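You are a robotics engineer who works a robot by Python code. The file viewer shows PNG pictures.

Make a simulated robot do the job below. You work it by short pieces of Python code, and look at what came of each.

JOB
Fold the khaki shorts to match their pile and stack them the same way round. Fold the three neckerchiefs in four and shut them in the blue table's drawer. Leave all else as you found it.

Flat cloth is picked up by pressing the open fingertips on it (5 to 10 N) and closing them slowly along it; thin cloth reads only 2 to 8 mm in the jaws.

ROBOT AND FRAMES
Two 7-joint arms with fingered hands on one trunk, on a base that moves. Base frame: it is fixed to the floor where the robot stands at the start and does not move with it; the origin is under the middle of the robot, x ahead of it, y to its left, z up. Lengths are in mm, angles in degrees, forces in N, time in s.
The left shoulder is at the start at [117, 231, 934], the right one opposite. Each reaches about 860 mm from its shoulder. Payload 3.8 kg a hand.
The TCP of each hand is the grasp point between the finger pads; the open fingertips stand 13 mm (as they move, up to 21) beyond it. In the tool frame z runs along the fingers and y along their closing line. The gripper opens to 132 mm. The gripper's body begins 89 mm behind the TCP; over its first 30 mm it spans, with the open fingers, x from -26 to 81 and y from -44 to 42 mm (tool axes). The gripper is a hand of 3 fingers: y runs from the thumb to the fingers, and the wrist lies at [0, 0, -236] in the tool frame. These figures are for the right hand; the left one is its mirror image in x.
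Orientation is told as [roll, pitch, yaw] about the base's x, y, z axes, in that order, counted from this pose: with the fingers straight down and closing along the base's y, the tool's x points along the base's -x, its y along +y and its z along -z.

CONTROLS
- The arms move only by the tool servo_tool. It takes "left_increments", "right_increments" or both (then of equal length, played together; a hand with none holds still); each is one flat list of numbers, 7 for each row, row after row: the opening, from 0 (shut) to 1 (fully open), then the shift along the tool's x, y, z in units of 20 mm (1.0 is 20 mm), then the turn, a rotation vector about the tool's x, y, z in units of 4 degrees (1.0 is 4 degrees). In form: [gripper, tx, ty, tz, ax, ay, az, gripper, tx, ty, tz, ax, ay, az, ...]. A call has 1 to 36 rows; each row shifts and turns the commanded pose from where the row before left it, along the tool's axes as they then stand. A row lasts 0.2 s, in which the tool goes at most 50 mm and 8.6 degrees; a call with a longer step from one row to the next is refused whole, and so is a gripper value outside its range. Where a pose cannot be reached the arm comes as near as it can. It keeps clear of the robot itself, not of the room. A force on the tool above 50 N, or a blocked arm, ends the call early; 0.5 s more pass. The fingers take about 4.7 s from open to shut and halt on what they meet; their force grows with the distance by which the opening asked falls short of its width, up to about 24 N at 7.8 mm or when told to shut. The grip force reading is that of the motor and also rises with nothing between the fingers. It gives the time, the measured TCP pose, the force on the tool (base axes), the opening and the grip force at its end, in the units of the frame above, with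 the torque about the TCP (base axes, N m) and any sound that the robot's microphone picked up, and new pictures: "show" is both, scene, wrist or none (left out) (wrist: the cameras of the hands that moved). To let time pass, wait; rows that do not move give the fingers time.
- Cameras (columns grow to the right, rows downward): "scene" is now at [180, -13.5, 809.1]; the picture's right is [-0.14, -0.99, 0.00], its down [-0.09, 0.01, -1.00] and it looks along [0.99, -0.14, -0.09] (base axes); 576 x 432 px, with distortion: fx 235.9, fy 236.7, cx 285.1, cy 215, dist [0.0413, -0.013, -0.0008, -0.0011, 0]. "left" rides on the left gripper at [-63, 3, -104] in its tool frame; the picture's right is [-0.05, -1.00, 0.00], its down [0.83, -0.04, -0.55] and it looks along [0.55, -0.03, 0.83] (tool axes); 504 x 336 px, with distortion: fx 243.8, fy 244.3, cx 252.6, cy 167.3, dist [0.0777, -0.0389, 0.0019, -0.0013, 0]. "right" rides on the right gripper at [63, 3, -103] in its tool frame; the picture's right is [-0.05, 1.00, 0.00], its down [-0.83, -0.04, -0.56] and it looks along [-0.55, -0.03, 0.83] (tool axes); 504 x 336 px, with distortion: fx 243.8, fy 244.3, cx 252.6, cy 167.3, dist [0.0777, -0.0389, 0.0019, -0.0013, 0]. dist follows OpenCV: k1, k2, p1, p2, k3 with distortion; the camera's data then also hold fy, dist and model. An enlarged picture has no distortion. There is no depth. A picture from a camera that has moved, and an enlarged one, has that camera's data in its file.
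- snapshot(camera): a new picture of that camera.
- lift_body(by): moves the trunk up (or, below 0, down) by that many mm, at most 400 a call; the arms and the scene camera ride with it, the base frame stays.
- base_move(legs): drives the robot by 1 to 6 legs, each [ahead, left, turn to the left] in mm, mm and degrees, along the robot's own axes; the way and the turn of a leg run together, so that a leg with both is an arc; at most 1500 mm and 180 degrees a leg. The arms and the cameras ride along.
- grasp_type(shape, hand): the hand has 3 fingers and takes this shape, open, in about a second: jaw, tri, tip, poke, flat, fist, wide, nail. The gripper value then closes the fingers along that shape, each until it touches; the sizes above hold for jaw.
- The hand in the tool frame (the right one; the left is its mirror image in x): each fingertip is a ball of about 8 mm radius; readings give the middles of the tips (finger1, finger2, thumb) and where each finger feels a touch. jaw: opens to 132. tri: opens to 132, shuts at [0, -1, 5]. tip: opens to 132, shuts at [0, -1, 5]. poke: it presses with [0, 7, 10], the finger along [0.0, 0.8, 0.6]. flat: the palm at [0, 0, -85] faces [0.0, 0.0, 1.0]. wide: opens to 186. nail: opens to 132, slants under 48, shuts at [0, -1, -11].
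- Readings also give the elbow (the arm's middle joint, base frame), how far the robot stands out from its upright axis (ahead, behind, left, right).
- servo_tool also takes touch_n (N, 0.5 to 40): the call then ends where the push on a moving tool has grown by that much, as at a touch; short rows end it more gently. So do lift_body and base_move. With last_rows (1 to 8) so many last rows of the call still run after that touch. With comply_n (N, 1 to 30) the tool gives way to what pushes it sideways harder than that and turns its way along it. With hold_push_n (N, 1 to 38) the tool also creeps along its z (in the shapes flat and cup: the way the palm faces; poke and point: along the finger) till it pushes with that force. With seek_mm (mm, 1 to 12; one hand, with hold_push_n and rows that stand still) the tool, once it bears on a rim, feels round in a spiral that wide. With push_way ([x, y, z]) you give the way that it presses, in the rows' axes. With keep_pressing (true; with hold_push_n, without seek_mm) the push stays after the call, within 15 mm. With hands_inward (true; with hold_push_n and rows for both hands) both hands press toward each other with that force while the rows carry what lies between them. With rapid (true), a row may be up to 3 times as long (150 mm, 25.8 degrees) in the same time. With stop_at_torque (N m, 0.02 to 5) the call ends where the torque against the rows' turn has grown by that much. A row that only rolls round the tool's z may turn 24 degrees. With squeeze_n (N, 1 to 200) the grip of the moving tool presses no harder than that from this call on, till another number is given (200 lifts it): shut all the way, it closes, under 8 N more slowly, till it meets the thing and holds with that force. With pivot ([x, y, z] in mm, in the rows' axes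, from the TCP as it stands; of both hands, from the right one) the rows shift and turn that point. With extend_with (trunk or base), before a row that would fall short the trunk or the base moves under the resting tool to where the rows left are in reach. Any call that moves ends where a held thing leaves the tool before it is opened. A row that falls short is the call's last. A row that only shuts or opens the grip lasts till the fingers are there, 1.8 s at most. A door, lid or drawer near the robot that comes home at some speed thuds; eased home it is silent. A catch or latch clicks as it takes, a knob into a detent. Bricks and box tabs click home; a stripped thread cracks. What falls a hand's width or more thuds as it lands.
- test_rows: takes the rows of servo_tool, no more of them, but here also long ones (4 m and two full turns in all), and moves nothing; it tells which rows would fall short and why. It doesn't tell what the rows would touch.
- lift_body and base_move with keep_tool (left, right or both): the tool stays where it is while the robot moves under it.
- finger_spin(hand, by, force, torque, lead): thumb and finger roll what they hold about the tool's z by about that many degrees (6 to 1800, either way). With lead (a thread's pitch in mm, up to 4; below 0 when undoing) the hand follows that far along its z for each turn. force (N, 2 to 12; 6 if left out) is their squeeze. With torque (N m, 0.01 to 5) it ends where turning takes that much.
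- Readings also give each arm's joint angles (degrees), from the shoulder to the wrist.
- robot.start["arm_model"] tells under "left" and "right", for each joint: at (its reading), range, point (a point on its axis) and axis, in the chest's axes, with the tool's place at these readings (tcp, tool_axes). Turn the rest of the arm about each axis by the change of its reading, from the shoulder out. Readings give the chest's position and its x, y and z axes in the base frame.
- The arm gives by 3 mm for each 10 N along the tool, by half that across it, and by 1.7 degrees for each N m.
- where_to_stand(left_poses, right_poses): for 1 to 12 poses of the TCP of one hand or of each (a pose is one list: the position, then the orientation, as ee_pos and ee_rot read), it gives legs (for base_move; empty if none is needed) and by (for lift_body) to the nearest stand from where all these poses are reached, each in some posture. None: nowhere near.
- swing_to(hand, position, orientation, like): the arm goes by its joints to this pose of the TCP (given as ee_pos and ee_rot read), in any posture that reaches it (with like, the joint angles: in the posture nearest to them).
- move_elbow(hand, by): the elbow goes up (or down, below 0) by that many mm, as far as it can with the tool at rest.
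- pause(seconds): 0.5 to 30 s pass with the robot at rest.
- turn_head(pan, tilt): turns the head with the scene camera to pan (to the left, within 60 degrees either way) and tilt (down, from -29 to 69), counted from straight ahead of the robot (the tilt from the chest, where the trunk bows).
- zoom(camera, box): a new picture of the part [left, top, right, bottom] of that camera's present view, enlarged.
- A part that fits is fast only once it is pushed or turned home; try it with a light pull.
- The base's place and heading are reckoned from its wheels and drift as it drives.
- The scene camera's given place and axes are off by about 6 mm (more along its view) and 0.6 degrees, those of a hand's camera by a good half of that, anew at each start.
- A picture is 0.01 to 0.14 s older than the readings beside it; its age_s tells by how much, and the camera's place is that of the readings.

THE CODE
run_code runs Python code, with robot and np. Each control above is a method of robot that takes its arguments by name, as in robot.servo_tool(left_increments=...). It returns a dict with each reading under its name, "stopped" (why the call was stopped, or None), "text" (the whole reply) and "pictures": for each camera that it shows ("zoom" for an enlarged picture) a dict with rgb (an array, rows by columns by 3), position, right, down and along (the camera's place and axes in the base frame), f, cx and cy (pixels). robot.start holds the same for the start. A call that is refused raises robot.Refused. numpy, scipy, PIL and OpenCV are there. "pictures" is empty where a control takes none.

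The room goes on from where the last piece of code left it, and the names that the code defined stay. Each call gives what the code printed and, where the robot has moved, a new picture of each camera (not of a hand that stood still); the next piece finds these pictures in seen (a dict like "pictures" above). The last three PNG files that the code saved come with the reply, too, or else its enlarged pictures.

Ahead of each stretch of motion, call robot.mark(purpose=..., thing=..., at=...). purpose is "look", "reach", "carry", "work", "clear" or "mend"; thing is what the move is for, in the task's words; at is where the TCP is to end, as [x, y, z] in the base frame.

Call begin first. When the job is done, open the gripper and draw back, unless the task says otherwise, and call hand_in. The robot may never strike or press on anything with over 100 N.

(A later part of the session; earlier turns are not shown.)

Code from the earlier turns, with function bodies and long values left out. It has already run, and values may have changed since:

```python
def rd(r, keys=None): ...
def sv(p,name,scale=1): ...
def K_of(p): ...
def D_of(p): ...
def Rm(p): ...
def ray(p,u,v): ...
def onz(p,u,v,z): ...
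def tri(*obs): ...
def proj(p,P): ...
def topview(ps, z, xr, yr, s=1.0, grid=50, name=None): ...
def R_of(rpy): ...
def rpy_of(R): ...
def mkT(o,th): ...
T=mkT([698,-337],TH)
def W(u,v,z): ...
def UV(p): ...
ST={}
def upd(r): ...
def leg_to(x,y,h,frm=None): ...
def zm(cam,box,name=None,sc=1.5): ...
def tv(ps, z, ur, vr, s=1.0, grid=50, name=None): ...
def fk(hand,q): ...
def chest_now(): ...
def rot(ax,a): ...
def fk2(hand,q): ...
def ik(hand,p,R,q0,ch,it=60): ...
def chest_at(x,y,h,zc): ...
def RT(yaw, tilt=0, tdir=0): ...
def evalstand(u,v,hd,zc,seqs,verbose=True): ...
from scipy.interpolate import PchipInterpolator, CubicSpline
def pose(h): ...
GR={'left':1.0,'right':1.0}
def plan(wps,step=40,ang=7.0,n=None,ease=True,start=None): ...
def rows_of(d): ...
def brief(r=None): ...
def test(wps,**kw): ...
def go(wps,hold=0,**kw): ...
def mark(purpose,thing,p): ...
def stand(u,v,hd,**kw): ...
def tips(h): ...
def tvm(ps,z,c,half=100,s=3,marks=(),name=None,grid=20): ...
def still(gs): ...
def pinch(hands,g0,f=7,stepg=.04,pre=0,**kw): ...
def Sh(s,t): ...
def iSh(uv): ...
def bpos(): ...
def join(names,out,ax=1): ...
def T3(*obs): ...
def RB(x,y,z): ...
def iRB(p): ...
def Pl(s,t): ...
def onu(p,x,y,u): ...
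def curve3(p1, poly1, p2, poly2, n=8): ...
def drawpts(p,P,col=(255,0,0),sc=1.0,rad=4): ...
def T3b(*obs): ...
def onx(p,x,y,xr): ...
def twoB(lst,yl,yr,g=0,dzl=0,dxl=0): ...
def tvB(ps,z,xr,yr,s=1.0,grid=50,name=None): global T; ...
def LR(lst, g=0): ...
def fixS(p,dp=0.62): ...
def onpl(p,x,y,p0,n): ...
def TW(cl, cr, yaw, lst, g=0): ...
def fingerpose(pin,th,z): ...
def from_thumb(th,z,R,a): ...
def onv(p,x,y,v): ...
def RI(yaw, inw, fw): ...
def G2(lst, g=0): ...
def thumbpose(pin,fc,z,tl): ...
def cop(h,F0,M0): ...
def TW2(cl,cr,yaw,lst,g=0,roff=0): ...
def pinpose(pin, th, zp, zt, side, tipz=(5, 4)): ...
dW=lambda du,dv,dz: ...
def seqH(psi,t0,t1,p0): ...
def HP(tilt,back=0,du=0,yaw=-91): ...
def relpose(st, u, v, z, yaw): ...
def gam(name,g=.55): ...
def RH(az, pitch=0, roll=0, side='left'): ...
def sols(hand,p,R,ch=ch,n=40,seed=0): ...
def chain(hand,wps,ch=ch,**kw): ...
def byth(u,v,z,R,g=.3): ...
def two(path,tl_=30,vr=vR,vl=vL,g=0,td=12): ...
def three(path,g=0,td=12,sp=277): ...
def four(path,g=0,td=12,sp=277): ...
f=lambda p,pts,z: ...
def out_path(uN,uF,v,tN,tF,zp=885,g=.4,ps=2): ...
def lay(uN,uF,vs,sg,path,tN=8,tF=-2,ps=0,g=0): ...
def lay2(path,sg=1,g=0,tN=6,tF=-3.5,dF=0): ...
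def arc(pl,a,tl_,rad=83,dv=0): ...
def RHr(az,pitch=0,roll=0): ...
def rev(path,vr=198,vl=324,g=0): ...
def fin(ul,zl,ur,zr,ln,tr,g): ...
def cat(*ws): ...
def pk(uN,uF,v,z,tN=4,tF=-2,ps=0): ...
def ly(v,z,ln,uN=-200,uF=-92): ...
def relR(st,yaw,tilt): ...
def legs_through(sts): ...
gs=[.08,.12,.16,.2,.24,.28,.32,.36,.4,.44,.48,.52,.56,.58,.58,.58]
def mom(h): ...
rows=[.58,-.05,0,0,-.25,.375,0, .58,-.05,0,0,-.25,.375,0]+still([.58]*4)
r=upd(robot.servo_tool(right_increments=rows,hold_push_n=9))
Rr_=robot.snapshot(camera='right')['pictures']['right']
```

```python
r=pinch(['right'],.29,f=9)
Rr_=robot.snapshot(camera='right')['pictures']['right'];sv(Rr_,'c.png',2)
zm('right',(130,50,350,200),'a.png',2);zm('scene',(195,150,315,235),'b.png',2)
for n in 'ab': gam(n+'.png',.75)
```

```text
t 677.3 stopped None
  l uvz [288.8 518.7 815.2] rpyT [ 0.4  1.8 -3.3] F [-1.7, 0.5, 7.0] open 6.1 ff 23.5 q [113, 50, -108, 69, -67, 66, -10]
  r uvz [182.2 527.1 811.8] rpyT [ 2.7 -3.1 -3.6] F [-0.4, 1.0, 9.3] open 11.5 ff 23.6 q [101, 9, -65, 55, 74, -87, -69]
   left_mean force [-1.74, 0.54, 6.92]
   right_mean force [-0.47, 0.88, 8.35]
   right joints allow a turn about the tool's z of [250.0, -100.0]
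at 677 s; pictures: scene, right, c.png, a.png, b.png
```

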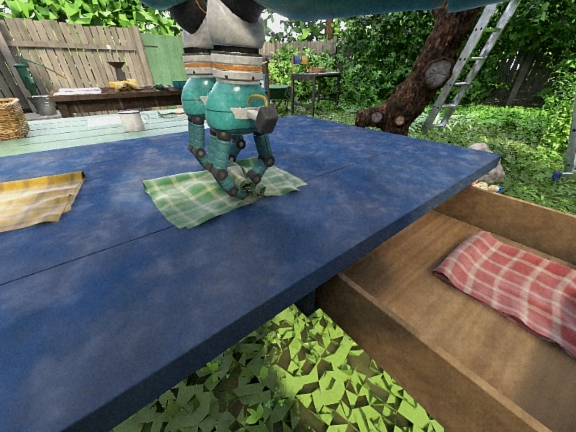

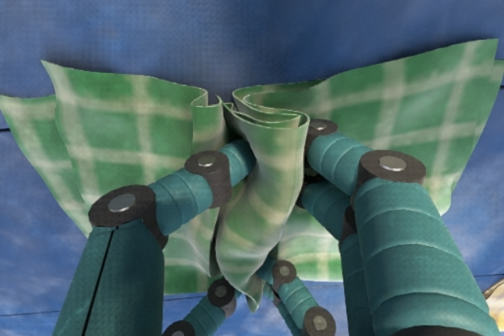

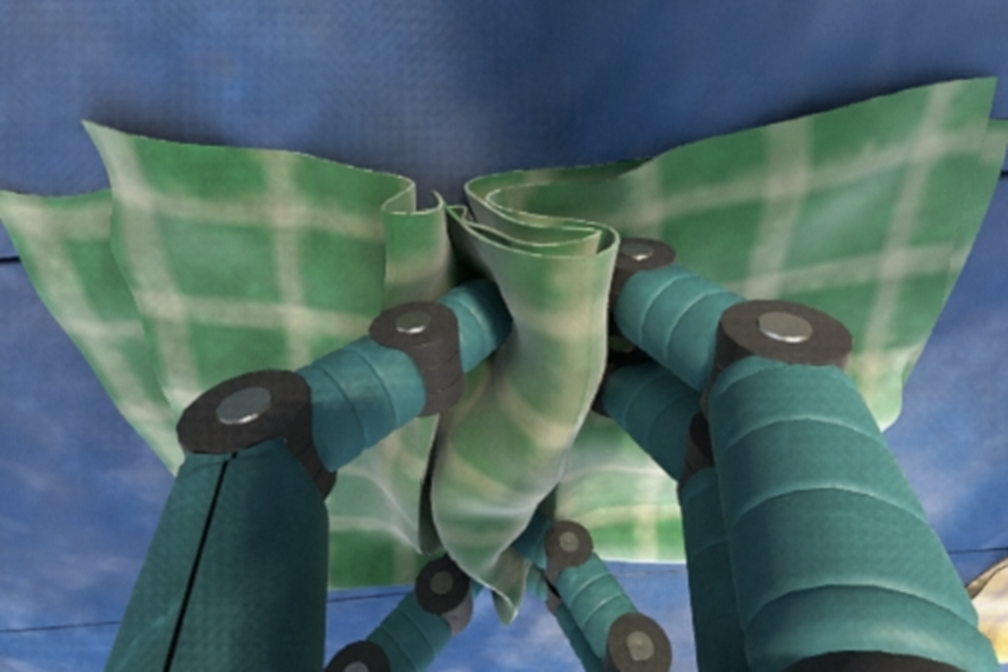

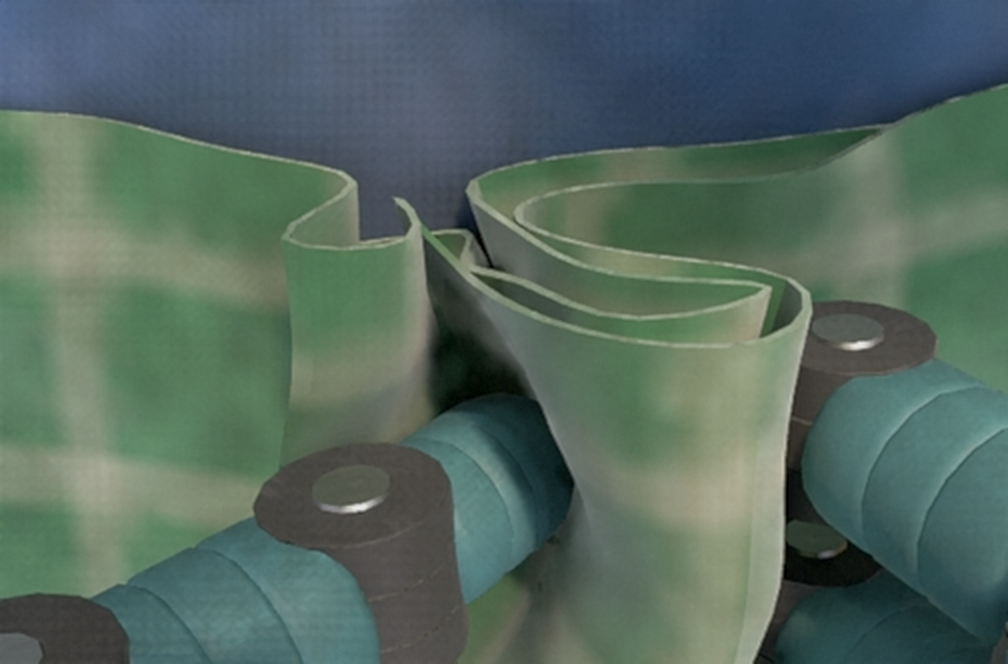

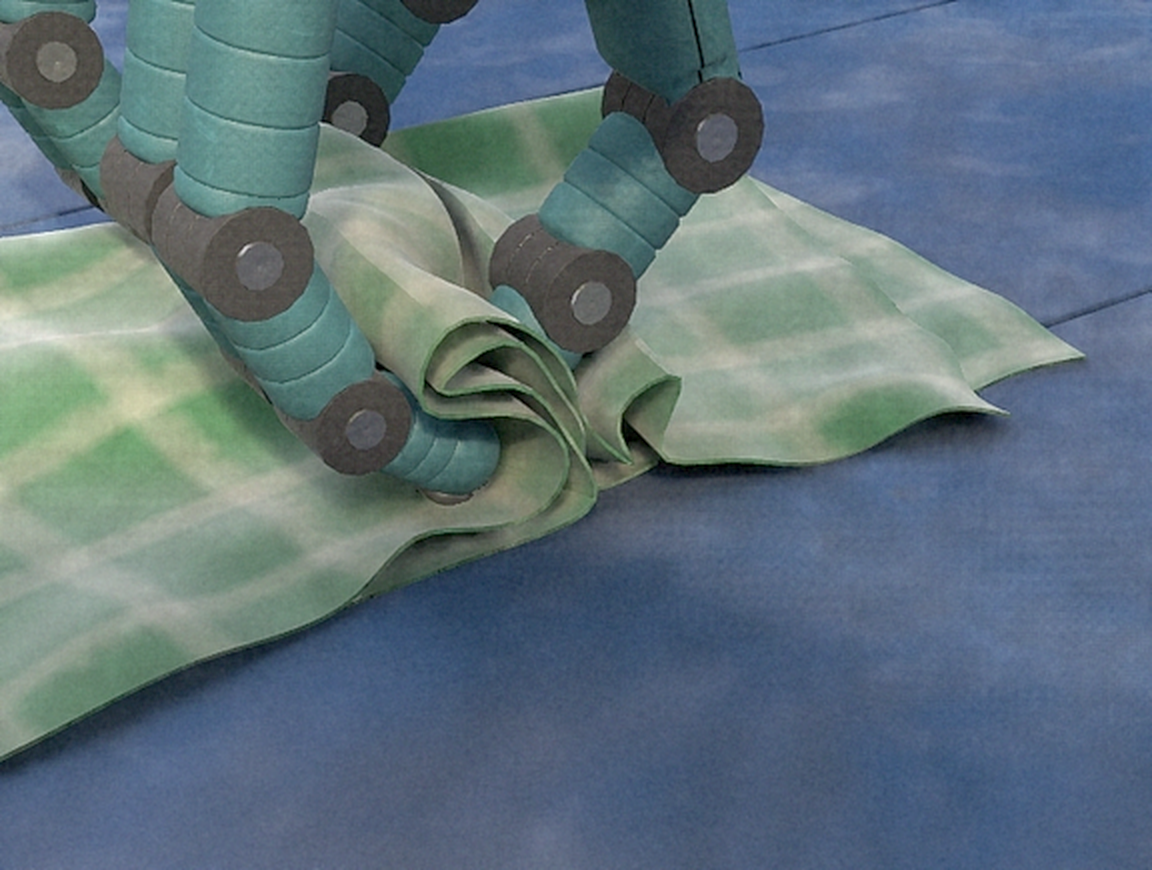

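```python
mark('work','green neckerchief',W(183,527,975))
Rl=pose('left')[1];Rr0=RT(-3.6,4,-3.6)
wp={'left':[(W(286,519,826),Rl,0),(W(285,519,880),Rl,0),(W(285,519,975),Rl,0)],'right':[(W(183,527,823),pose('right')[1],0),(W(183,526,879),Rr0,0),(W(183,525,975),Rr0,0)]}
r=go(wp,step=14)
zm('scene',(130,50,370,230),'a.png',2)
L=robot.snapshot(camera='left')['pictures']['left'];sv(L,'b.png',2)
Rr_=robot.snapshot(camera='right')['pictures']['right'];sv(Rr_,'c.png',2)
```

```text
t 680.4 stopped None
  l uvz [286.1 518.5 971.1] rpyT [ 0.5  2.  -3.5] F [-0.8, -0.4, -0.7] open 5.1 ff 24.3 q [127, 56, -104, 70, -62, 82, -10]
  r uvz [183.7 524.3 970.8] rpyT [-0.1 -3.9 -3.4] F [-0.3, 0.1, -0.4] open 6.4 ff 24.4 q [114, 12, -57, 57, 79, -101, -67]
   left joints allow a turn about the tool's z of [160.0, -200.0]
   right joints allow a turn about the tool's z of [240.0, -100.0]
at 682 s; pictures: scene, right, left, a.png, b.png, c.png
```

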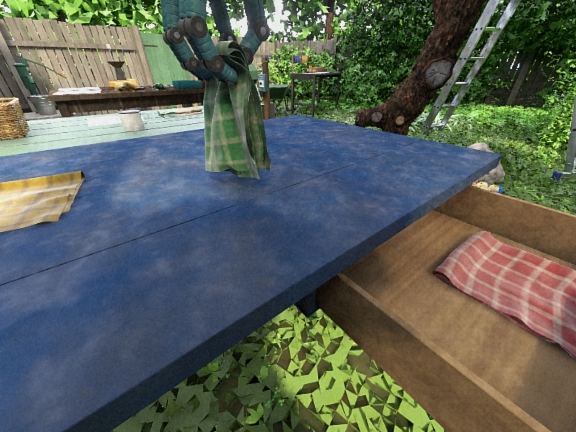

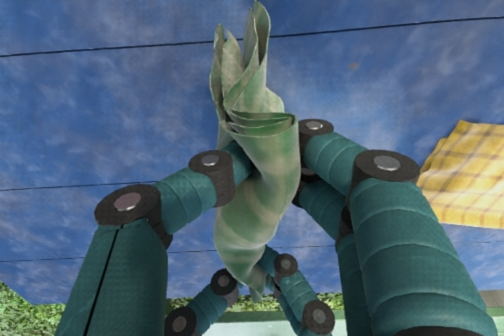

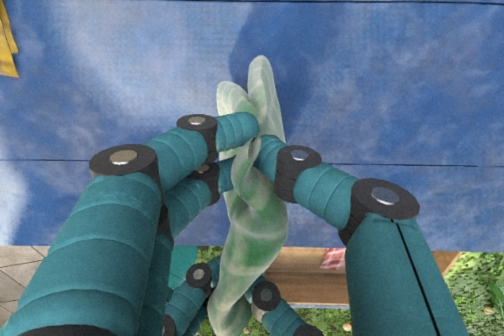

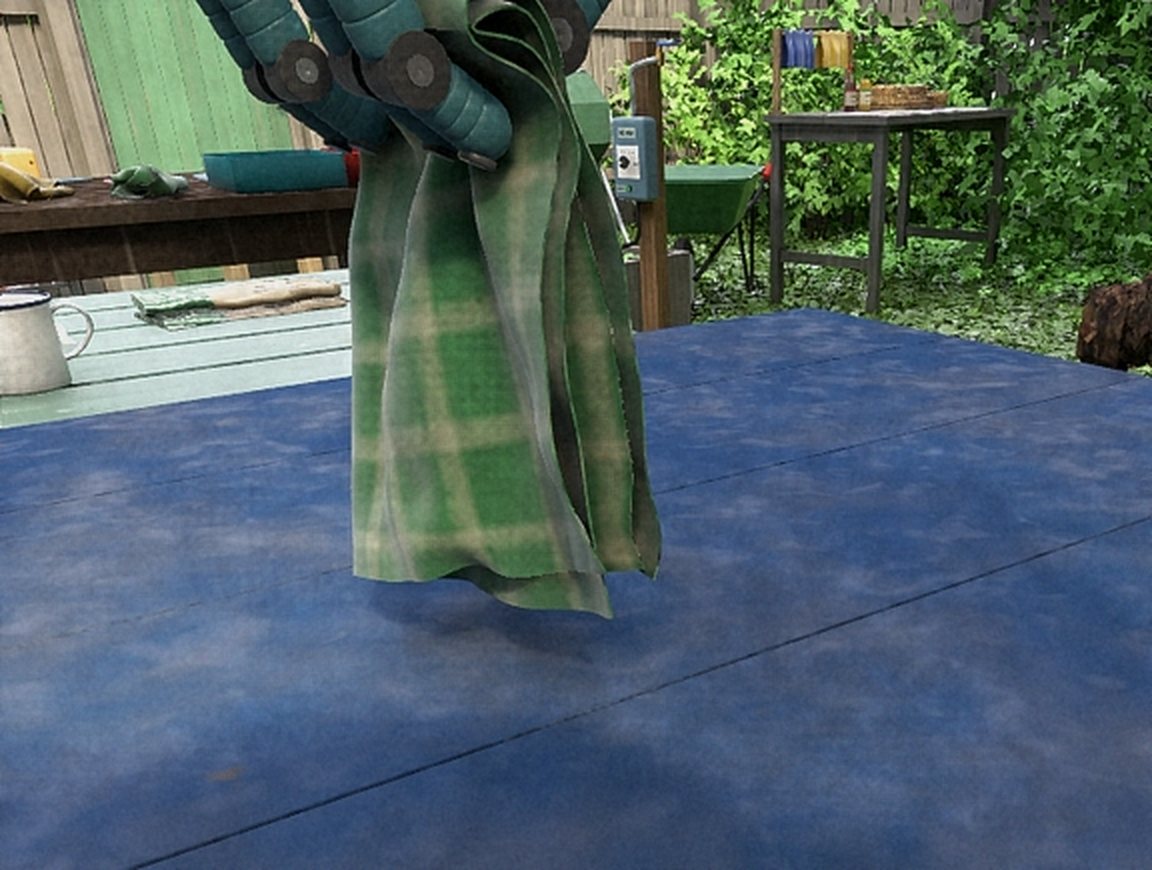

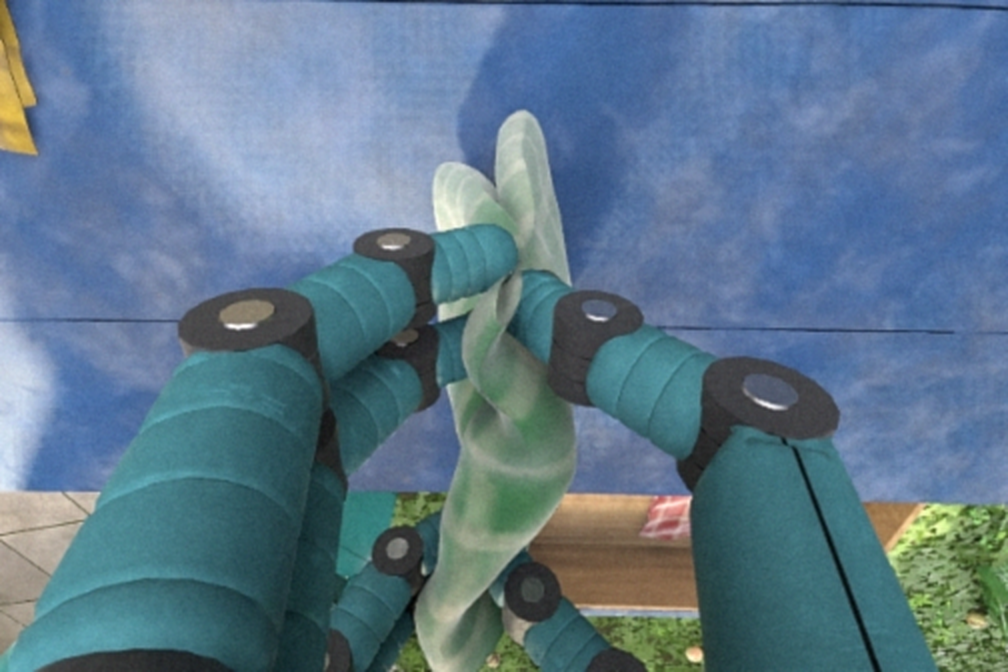

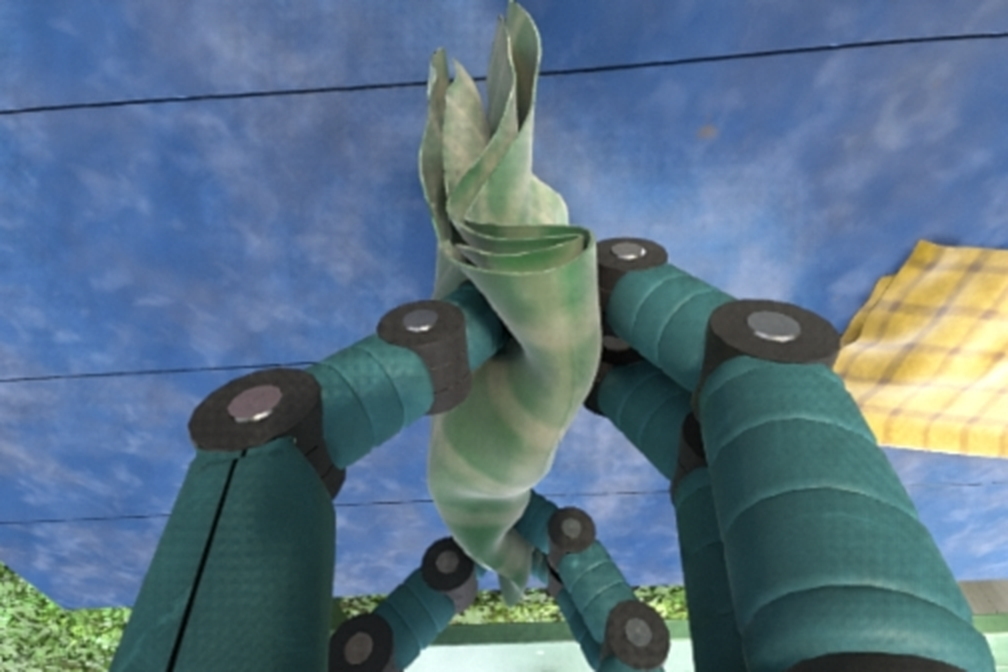

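```python
S=robot.snapshot(camera='scene')['pictures']['scene'];Sx=fixS(S,.4)
Z=fixS(zm('scene',(130,50,370,230)),.4)
for a,b in [((608,575),(513,0)),((611,617),(500,15)),((656,577),(440,48)),((640,570),(457,62))]:
    print(T3((Z,a[0]/2,a[1]/2),(Rr_,b[0]/2,b[1]/2)))
print('far bottom',onu(Z,354/2,576/2,300),onu(Z,354/2,576/2,310))
print('left wall top',f(Sx,[(676,552),(1020,864)],752),f(Sx,[(688,545),(1085,864)],752))
print('right wall top',f(Sx,[(945,374),(1152,432)],752),'red',f(Sx,[(866,545),(1140,712),(962,462)],695))
print('table edge',f(Sx,[(1000,310),(640,540),(130,864)],803))
path=[(0,870,0),(40,830,0),(90,790,5),(140,755,12),(180,732,18)]
w=lay(-200,-98,290,1,path,tN=5,tF=-2)
for st in [(-265,837,-66),(-265,837,-75),(-265,837,-85)]:
    print(st);evalstand(*st,1116,{h:[(p,R) for p,R,g in w[h]][::2] for h in w})
```

```text
(array([126.2, 532.6, 857.1]), [2.5, 2.5])
(array([131.8, 528. , 841.7]), [1.7, 1.7])
(array([140.2, 504.1, 845.4]), [0.6, 0.6])
(array([144.4, 508.9, 847.5]), [2.2, 2.2])
far bottom [300.  534.7 806.7] [310.  530.9 802.8]
left wall top [[-7.0, 508.0], [-178.0, 532.0]] [[-8.0, 498.0], [-193.0, 515.0]]
right wall top [[-26.0, 84.0], [-178.0, 88.0]] red [[-67.0, 338.0], [-218.0, 356.0], [-80.0, 148.0]]
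table edge [[-32.0, -10.0], [-19.0, 559.0], [-12.0, 753.0]]
(-265, 837, -66)
  l rel [568. -70. 870.] ext 578 err 0.1 0.0 [ 124.   18. -105.   55.  -60.   72.   31.] elb [  39.  550. 1181.]
  l rel [485. -33. 790.] ext 480 err 0.1 0.0 [ 126.   28. -116.   90.  -74.   48.   56.] elb [  88.  567. 1199.]
  l rel [403.   3. 732.] ext 372 err 0.2 0.0 [ 126.   28. -127.  118. -129.   40.  113.] elb [  92.  567. 1194.]
  r rel [ 526. -163.  870.] ext 448 err 0.1 0.0 [ 85.  57. -52.  99.  82. -94. -98.] elb [-509.  359. 1065.]
  r rel [ 444. -126.  790.] ext 371 err 0.0 0.0 [ 76.  54. -60. 118.  67. -89. -80.] elb [-518.  372. 1019.]
  r rel [362. -90. 732.] ext 312 err 0.2 0.0 [ 71.  43. -75. 131.  38. -99. -58.] elb [-480.  393.  957.]
(-265, 837, -75)
  l rel [572.  20. 870.] ext 541 err 0.0 0.0 [ 125.   33. -108.   71.  -61.   67.   39.] elb [  70.  523. 1204.]
  l rel [485.  43. 790.] ext 444 err 0.0 0.0 [ 126.   39. -119.  100.  -79.   45.   65.] elb [  98.  536. 1214.]
  l rel [398.  66. 732.] ext 339 err 0.2 0.0 [ 121.   38. -127.  125. -135.   47.  119.] elb [ 106.  532. 1183.]
  r rel [545. -79. 870.] ext 486 err 0.0 0.0 [  92.   43.  -57.   88.   80.  -94. -103.] elb [-501.  386. 1065.]
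  r rel [458. -55. 790.] ext 408 err 0.1 0.0 [ 83.  43. -64. 109.  67. -89. -85.] elb [-520.  401. 1015.]
  r rel [371. -32. 732.] ext 343 err 0.1 0.0 [ 77.  36. -78. 124.  40. -96. -63.] elb [-494.  421.  963.]
(-265, 837, -85)
  l rel [559. 119. 870.] ext 498 err 0.0 0.0 [ 126.   49. -112.   85.  -64.   63.   46.] elb [  92.  496. 1224.]
  l rel [470. 127. 790.] ext 402 err 0.0 0.0 [ 126.   52. -124.  111.  -87.   44.   74.] elb [ 108.  504. 1224.]
  l rel [380. 134. 732.] ext 302 err 0.1 0.0 [ 116.   50. -127.  133. -142.   54.  124.] elb [ 117.  494. 1168.]
  r rel [551.  17. 870.] ext 528 err 0.0 0.0 [  98.   29.  -60.   75.   79.  -93. -111.] elb [-486.  422. 1071.]
  r rel [461.  25. 790.] ext 449 err 0.1 0.0 [ 88.  31. -67.  99.  67. -88. -92.] elb [-517.  437. 1017.]
  r rel [371.  33. 732.] ext 377 err 0.1 0.0 [ 82.  27. -81. 117.  42. -92. -69.] elb [-506.  456.  970.]
at 682 s; pictures: 997_zoom.png
```

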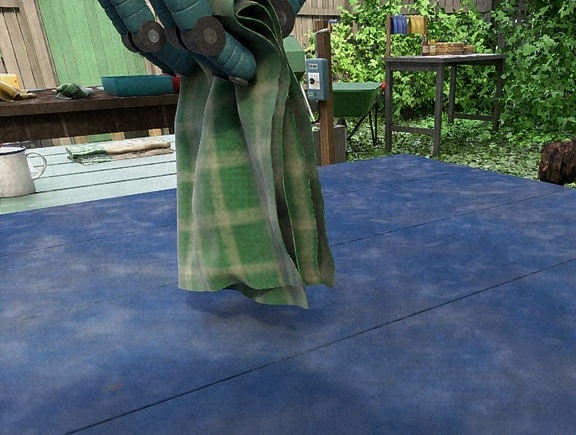

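```python
ZL=zm('left',(190,40,330,220),'a.png',2)
print(T3((Z,354/2,576/2),(L,447/2,163/2)),T3((Z,354/2,576/2),(L,436/2,180/2)))
ZS=fixS(zm('scene',(150,0,310,120),'b.png',2),.4);gam('b.png',.7)
ZS2=fixS(zm('scene',(190,110,290,185),'c.png',2),.4);gam('c.png',.7)
print(UV(Z['position']),UV(L['position']))
```

```text
(array([277.2, 546.5, 815.9]), [3.1, 3.1]) (array([269.1, 551.1, 819.3]), [4.5, 4.5])
[-126.6  695.3  970.7] [ 354.   516.2 1072.3]
at 682 s; pictures: a.png, b.png, c.png
```

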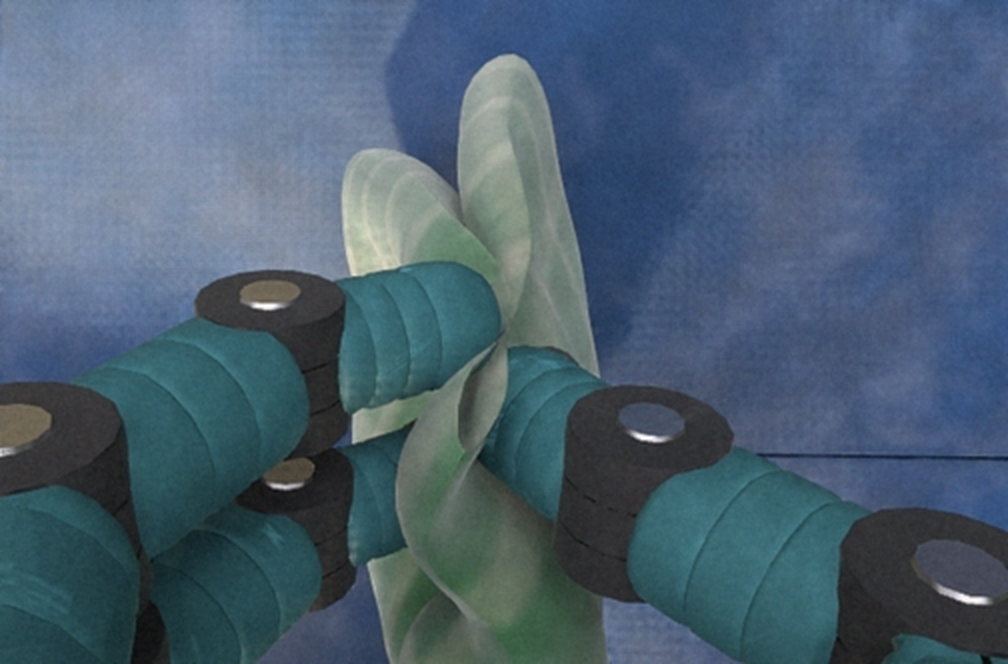

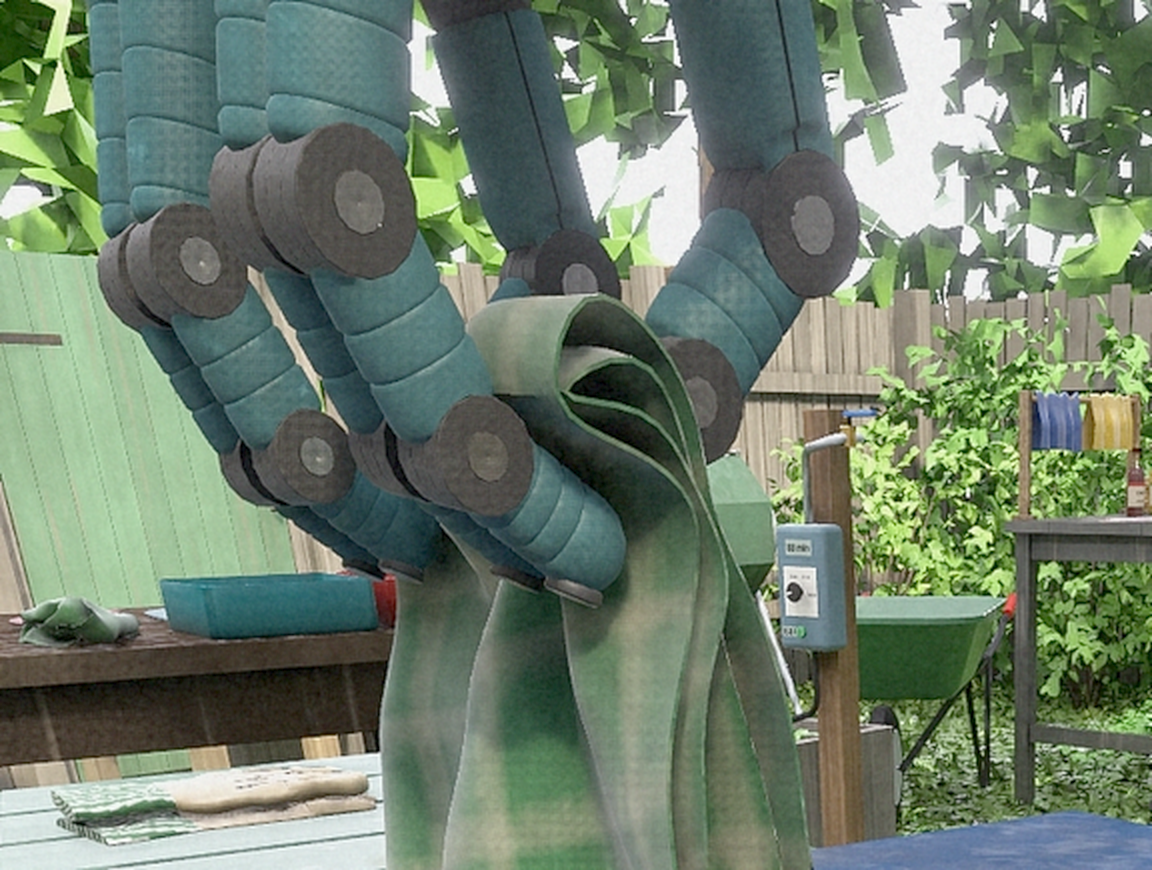

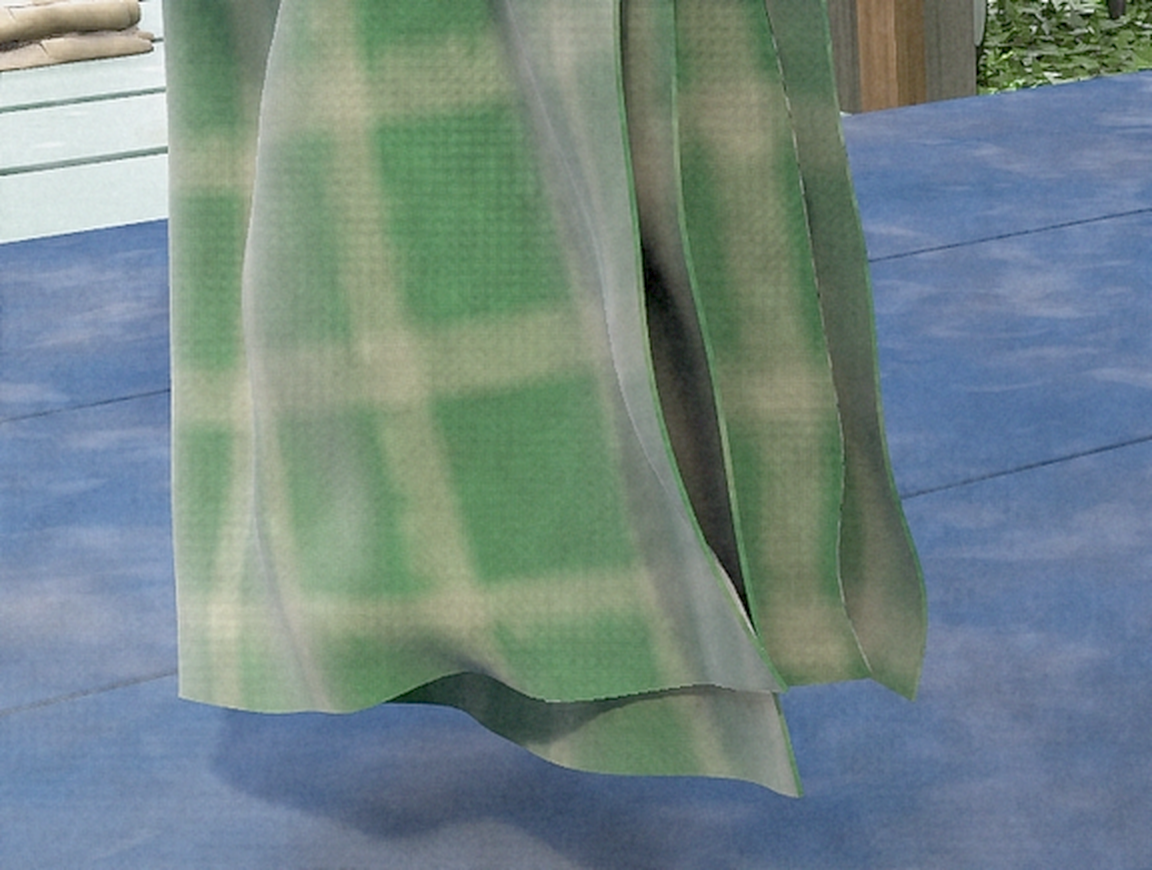

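```python
mark('carry','green neckerchief',W(-190,300,935))
b=bpos();r=stand(b[0]+3,b[1]-2,-78);brief()
pl,Rl=pose('left');pr,Rr0=pose('right');print(np.linalg.norm(pl-pr))
def pair(c,ps,z,d=102.5,tN=4,tF=-2,ln=0,g=0,dz=0):
    a=np.radians(ps);e=np.array([np.cos(a),np.sin(a)]);ax=dW(e[0],e[1],0)
    Q=rot(ax,np.radians(-ln))
    return {'left':[(W(*(np.array(c)+e*d/2),z+dz),Q@RT(ps,tF,ps),g)],'right':[(W(*(np.array(c)-e*d/2),z),Q@RT(ps,tN,ps),g)]}
c0=(UV(pl)+UV(pr))/2;print(c0)
wp=cat(pair(((c0[0]-140)/2,(c0[1]+300)/2),-17,974),pair((-125,300),-4,965),pair((-140,300),-2,935))
test(wp,step=22,ang=4)
```

```text
base [-265.8  829. ] -78.4 None
  l uvz [ 57.9 281.3 970.7] rpyT [  0.5   2.  -33.6] F [-0.7, 0.2, -0.3] open 5.0 ff 23.9 q [127, 56, -104, 70, -62, 82, -10]
  r uvz [-27.9 338.3 970.4] rpyT [ -0.1  -3.9 -33.5] F [0.3, -0.2, -0.9] open 6.2 ff 23.8 q [114, 12, -57, 57, 79, -101, -67]
102.99344639344777
[ 15.   309.8  970.55]
10 rows: every row is in reach
left fingertips at the last pose, as now bent (base frame): [[701.0, -24.0, 931.0], [678.0, -17.0, 932.0], [686.0, -32.0, 934.0]]
right fingertips at the last pose, as now bent (base frame): [[581.0, 15.0, 931.0], [604.0, 7.0, 931.0], [588.0, -2.0, 933.0]]
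at 684 s; pictures: scene, right, left
```

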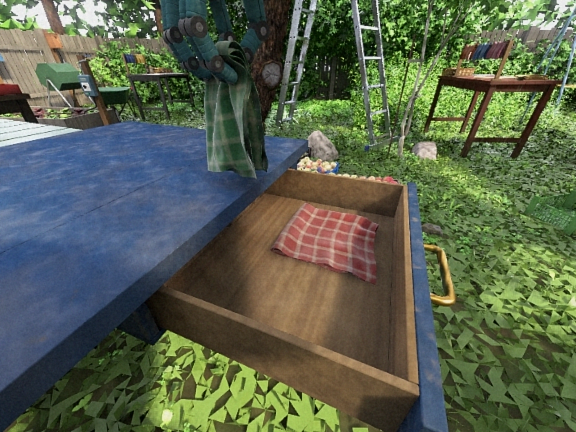

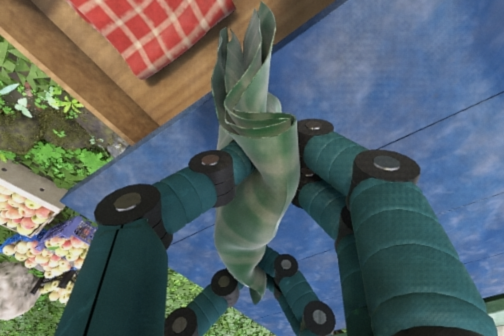

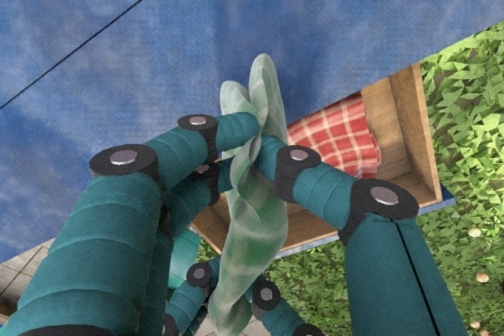

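```python
def spac(wp,**kw):
    d=plan(wp,**kw);return np.round([np.linalg.norm(a[0]-b[0]) for a,b in zip(d['left'],d['right'])],1)
print(spac(wp,step=22,ang=4))
def pairpath(keys,n=None,ds=8,**kw):
    # keys: rows of (u,v,ps,z,lean); smooth curve, then both hands from it
    k=np.array(keys,float);t=np.r_[0,np.cumsum(np.linalg.norm(np.diff(k*[1,1,2,1,2],axis=0),axis=1))]
    m=max(2,int(t[-1]/ds));q=PchipInterpolator(t,k)(np.linspace(0,t[-1],m+1)[1:])
    return cat(*[pair((x[0],x[1]),x[2],x[3],ln=x[4],**kw) for x in q])
wp=pairpath([(15,309.8,-33.5,970.6,0),(-62,304,-17,972,0),(-125,300,-4,962,0),(-140,300,-2,935,0)],ds=15)
print(spac(wp,step=22,ang=4))
r=go(wp,step=22,ang=4)
S=robot.snapshot(camera='scene')['pictures']['scene'];sv(S,'a.png',2);Sx=fixS(S,.4)
L=robot.snapshot(camera='left')['pictures']['left'];sv(L,'b.png',2)
Rr_=robot.snapshot(camera='right')['pictures']['right'];sv(Rr_,'c.png',2)
```

```text
[103.  102.9 102.7 102.6 102.5 102.5 102.4 102.5 102.5 102.5 102.5]
[103.  102.6 102.5 102.5 102.5 102.5 102.5 102.5 102.5 102.5 102.5]
t 688.2 stopped None
  l uvz [-89.7 298.  934.7] rpyT [ 0.1  2.  -2.1] F [-0.4, 0.0, -0.6] open 5.0 ff 24.3 q [131, 43, -108, 80, -60, 71, 40]
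  r uvz [-191.7  301.4  934.6] rpyT [ 0.  -4.2 -2.2] F [-0.3, 0.1, -0.7] open 6.2 ff 24.4 q [100, 40, -57, 87, 85, -99, -99]
   left joints allow a turn about the tool's z of [210.0, -150.0]
   right joints allow a turn about the tool's z of [270.0, -70.0]
at 689 s; pictures: scene, right, left, a.png, b.png, c.png
```

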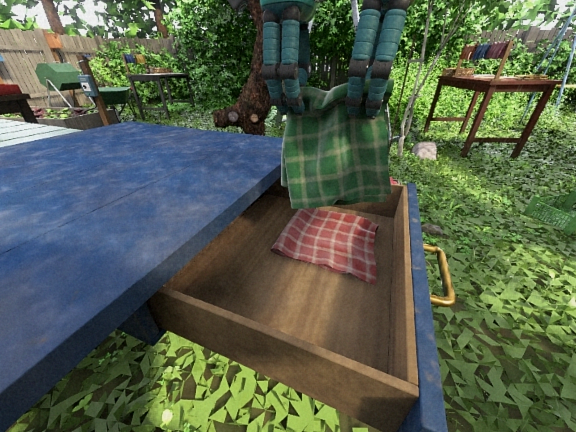

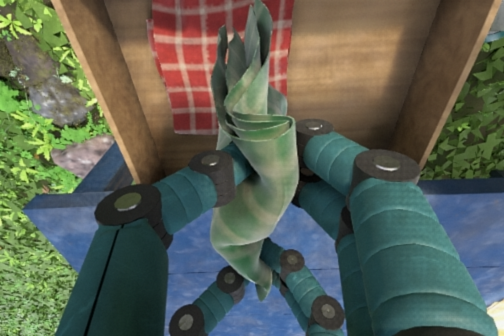

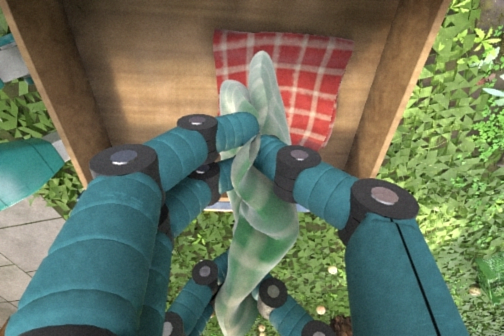

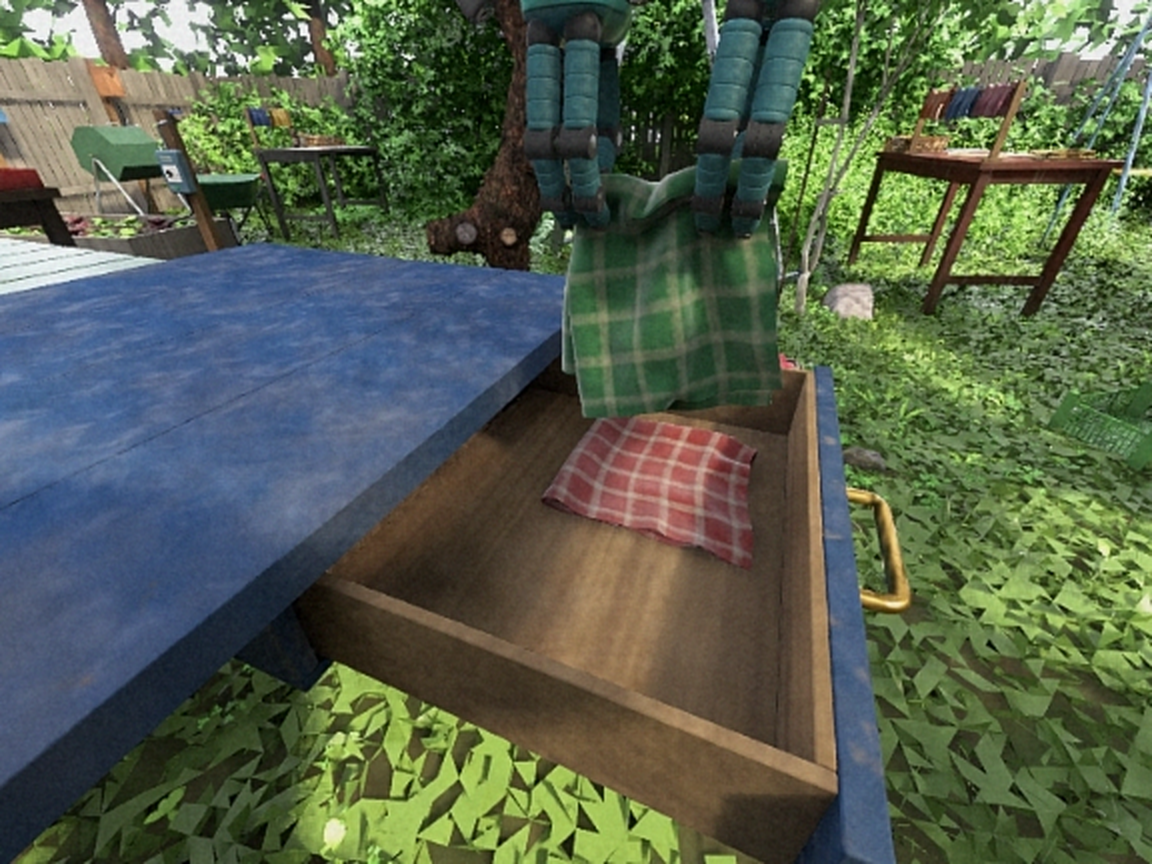

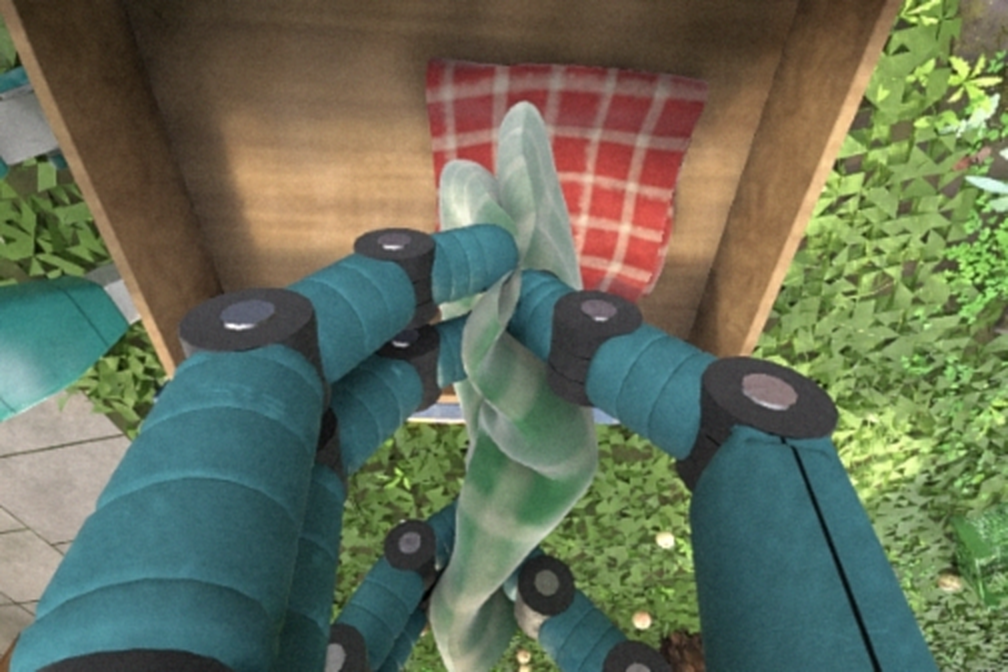

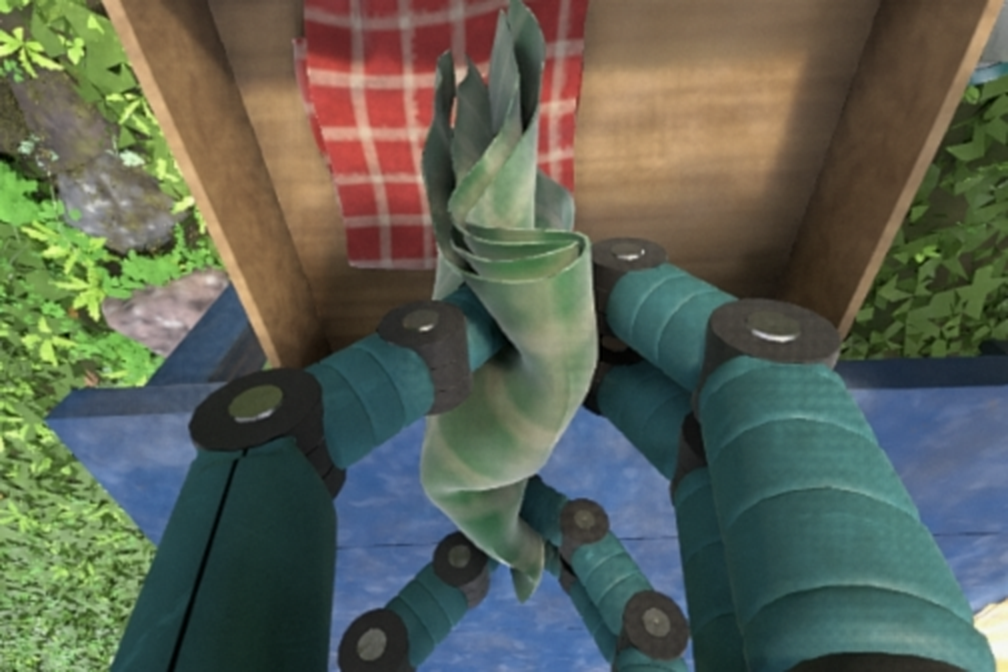

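```python
print('L wall top inner',f(L,[(22,20),(110,230),(175,362)],752),'floor',f(L,[(130,10),(220,285)],689))
print('R wall top inner',f(Rr_,[(985,10),(915,165),(835,335)],752),'floor',f(Rr_,[(880,5),(785,295)],689))
print('L right wall',f(L,[(888,5),(740,365)],752),f(L,[(800,5),(690,345)],689))
print('R right wall',f(Rr_,[(125,5),(282,360)],752),f(Rr_,[(210,5),(320,335)],689))
print('red',f(L,[(427,62),(708,82),(437,180)],700),f(Rr_,[(590,5),(575,190),(350,265)],700))
print('table edge',f(Rr_,[(48,418),(190,412),(850,388),(1000,385)],803))
print('S front inner',f(Sx,[(815,765),(806,375)],752),f(Sx,[(778,735),(788,437)],689),'S left wall inner',f(Sx,[(330,572),(815,765)],752))
print('front L',f(L,[(440,392),(440,402),(440,420)],756))
zm('scene',(260,60,420,230),'a.png',2);gam('a.png',.75)
```

```text
L wall top inner [[-44.0, 531.0], [-152.0, 537.0], [-255.0, 537.0]] floor [[-44.0, 517.0], [-226.0, 526.0]]
R wall top inner [[-218.0, 535.0], [-143.0, 531.0], [-22.0, 525.0]] floor [[-215.0, 523.0], [-15.0, 521.0]]
L right wall [[-32.0, 119.0], [-251.0, 122.0]] [[-35.0, 129.0], [-280.0, 133.0]]
R right wall [[-256.0, 131.0], [-36.0, 121.0]] [[-250.0, 139.0], [-11.0, 122.0]]
red [[-64.0, 346.0], [-73.0, 175.0], [-134.0, 345.0]] [[-232.0, 355.0], [-127.0, 347.0], [-83.0, 173.0]]
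table edge [[-44.0, -11.0], [-40.0, 80.0], [-20.0, 509.0], [-15.0, 600.0]]
S front inner [[-273.0, 516.0], [-294.0, 110.0]] [[-273.0, 472.0], [-289.0, 139.0]] S left wall inner [[-10.0, 503.0], [-273.0, 516.0]]
front L [[-279.0, 346.0], [-290.0, 347.0], [-309.0, 348.0]]
at 689 s; pictures: a.png
```

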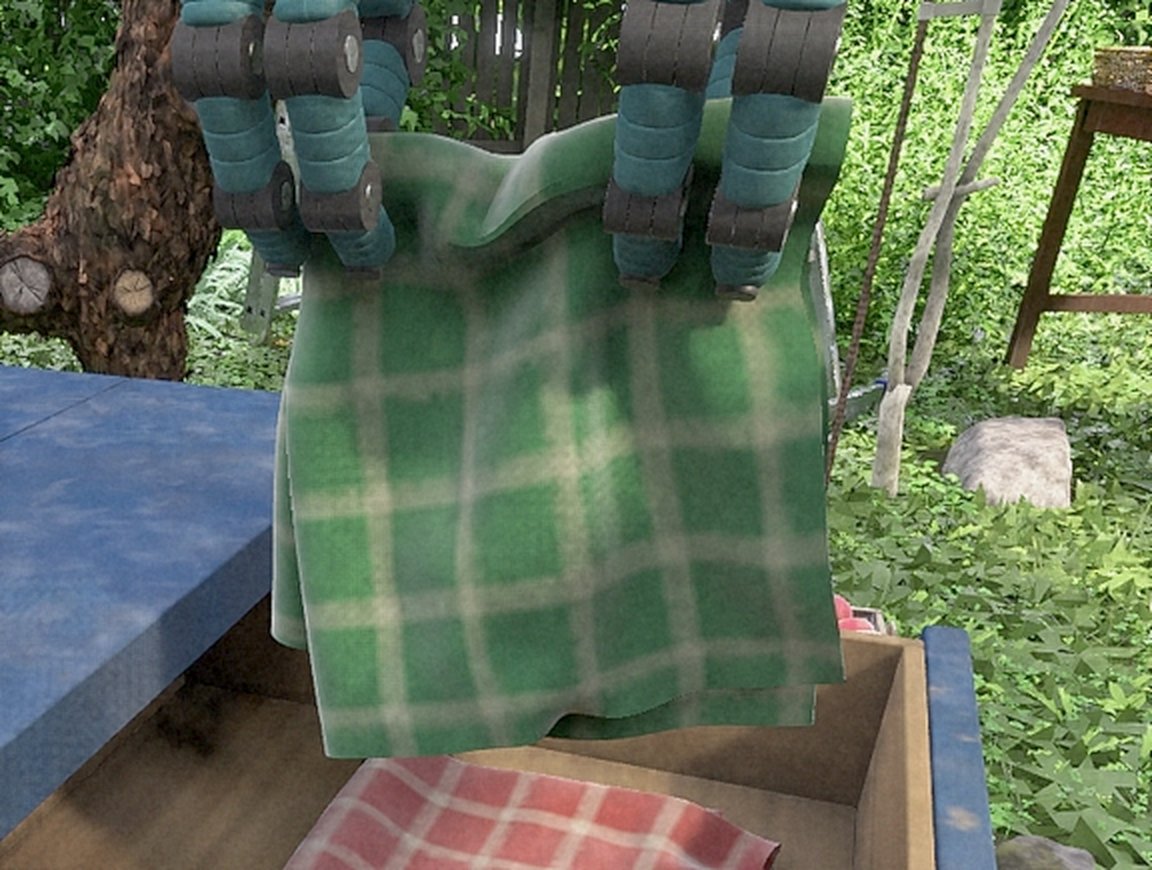

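```python
mark('carry','green neckerchief',W(-194,442,726))
keys=[(-140,300,-2,935,0),(-146,286,-2.5,888,0),(-146,306,-2.7,850,0),(-145,346,-2.7,810,3),(-143,396,-2.7,766,9)]
wp=pairpath(keys,ds=12,tN=7,tF=3)
# ease the small change of tilt in over the first rows
k=len(wp['left'])
for h,t0,t1 in(('left',-2,3),('right',4,7)):
    for i in range(4):
        p,R,g=wp[h][i];wp[h][i]=(p,R@rot([0,1,0],np.radians((t1-t0)*(1-(i+1)/5))),g)
print([rpy_of(rot([0,0,1],-np.radians(T['th']))@x[1]).round(1).tolist() for x in wp['left'][:6]])
fin=pairpath([keys[-1],(-142,422,-2.7,742,13),(-141,442,-2.7,726,15)],ds=10,tN=7,tF=3)
test(cat(wp,fin),step=14,ang=4);print(spac(wp,step=14,ang=4))
```

```text
[[0.0, 1.0, -2.2], [0.0, 0.0, -2.3], [-0.0, -1.0, -2.4], [-0.0, -2.0, -2.5], [0.0, -3.0, -2.6], [0.0, -3.0, -2.6]]
21 rows: every row is in reach
left fingertips at the last pose, as now bent (base frame): [[737.0, 112.0, 722.0], [714.0, 119.0, 721.0], [722.0, 105.0, 726.0]]
right fingertips at the last pose, as now bent (base frame): [[616.0, 152.0, 720.0], [639.0, 145.0, 722.0], [623.0, 137.0, 727.0]]
[102.  102.3 102.5 102.5 102.5 102.5 102.5 102.5 102.5 102.5 102.5 102.5
 102.5 102.5 102.5 102.5 102.5 102.5]
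at 689 s; pictures: scene
```

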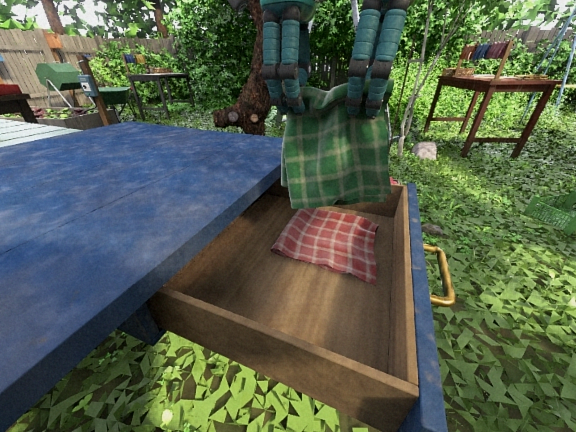

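```python
r=go(wp,step=14,ang=4)
S=robot.snapshot(camera='scene')['pictures']['scene'];Sx=fixS(S,.4)
zm('scene',(220,150,440,330),'a.png',2);gam('a.png',.75)
L=robot.snapshot(camera='left')['pictures']['left'];sv(L,'b.png',2)
Rr_=robot.snapshot(camera='right')['pictures']['right'];sv(Rr_,'c.png',2)
```

```text
t 693.0 stopped None
  l uvz [-92.1 393.4 766. ] rpyT [-8.8 -2.9 -2. ] F [-0.4, 0.4, -0.3] open 4.8 ff 23.7 q [126, 39, -125, 109, -97, 44, 82]
  r uvz [-195.3  398.7  766.5] rpyT [-9.1 -6.9 -1.5] F [0.0, -0.4, -0.6] open 6.2 ff 24.8 q [82, 39, -70, 112, 58, -86, -78]
   left joints allow a turn about the tool's z of [250.0, -90.0]
   right joints allow a turn about the tool's z of [280.0, -100.0]
at 693 s; pictures: scene, right, left, a.png, b.png, c.png
```

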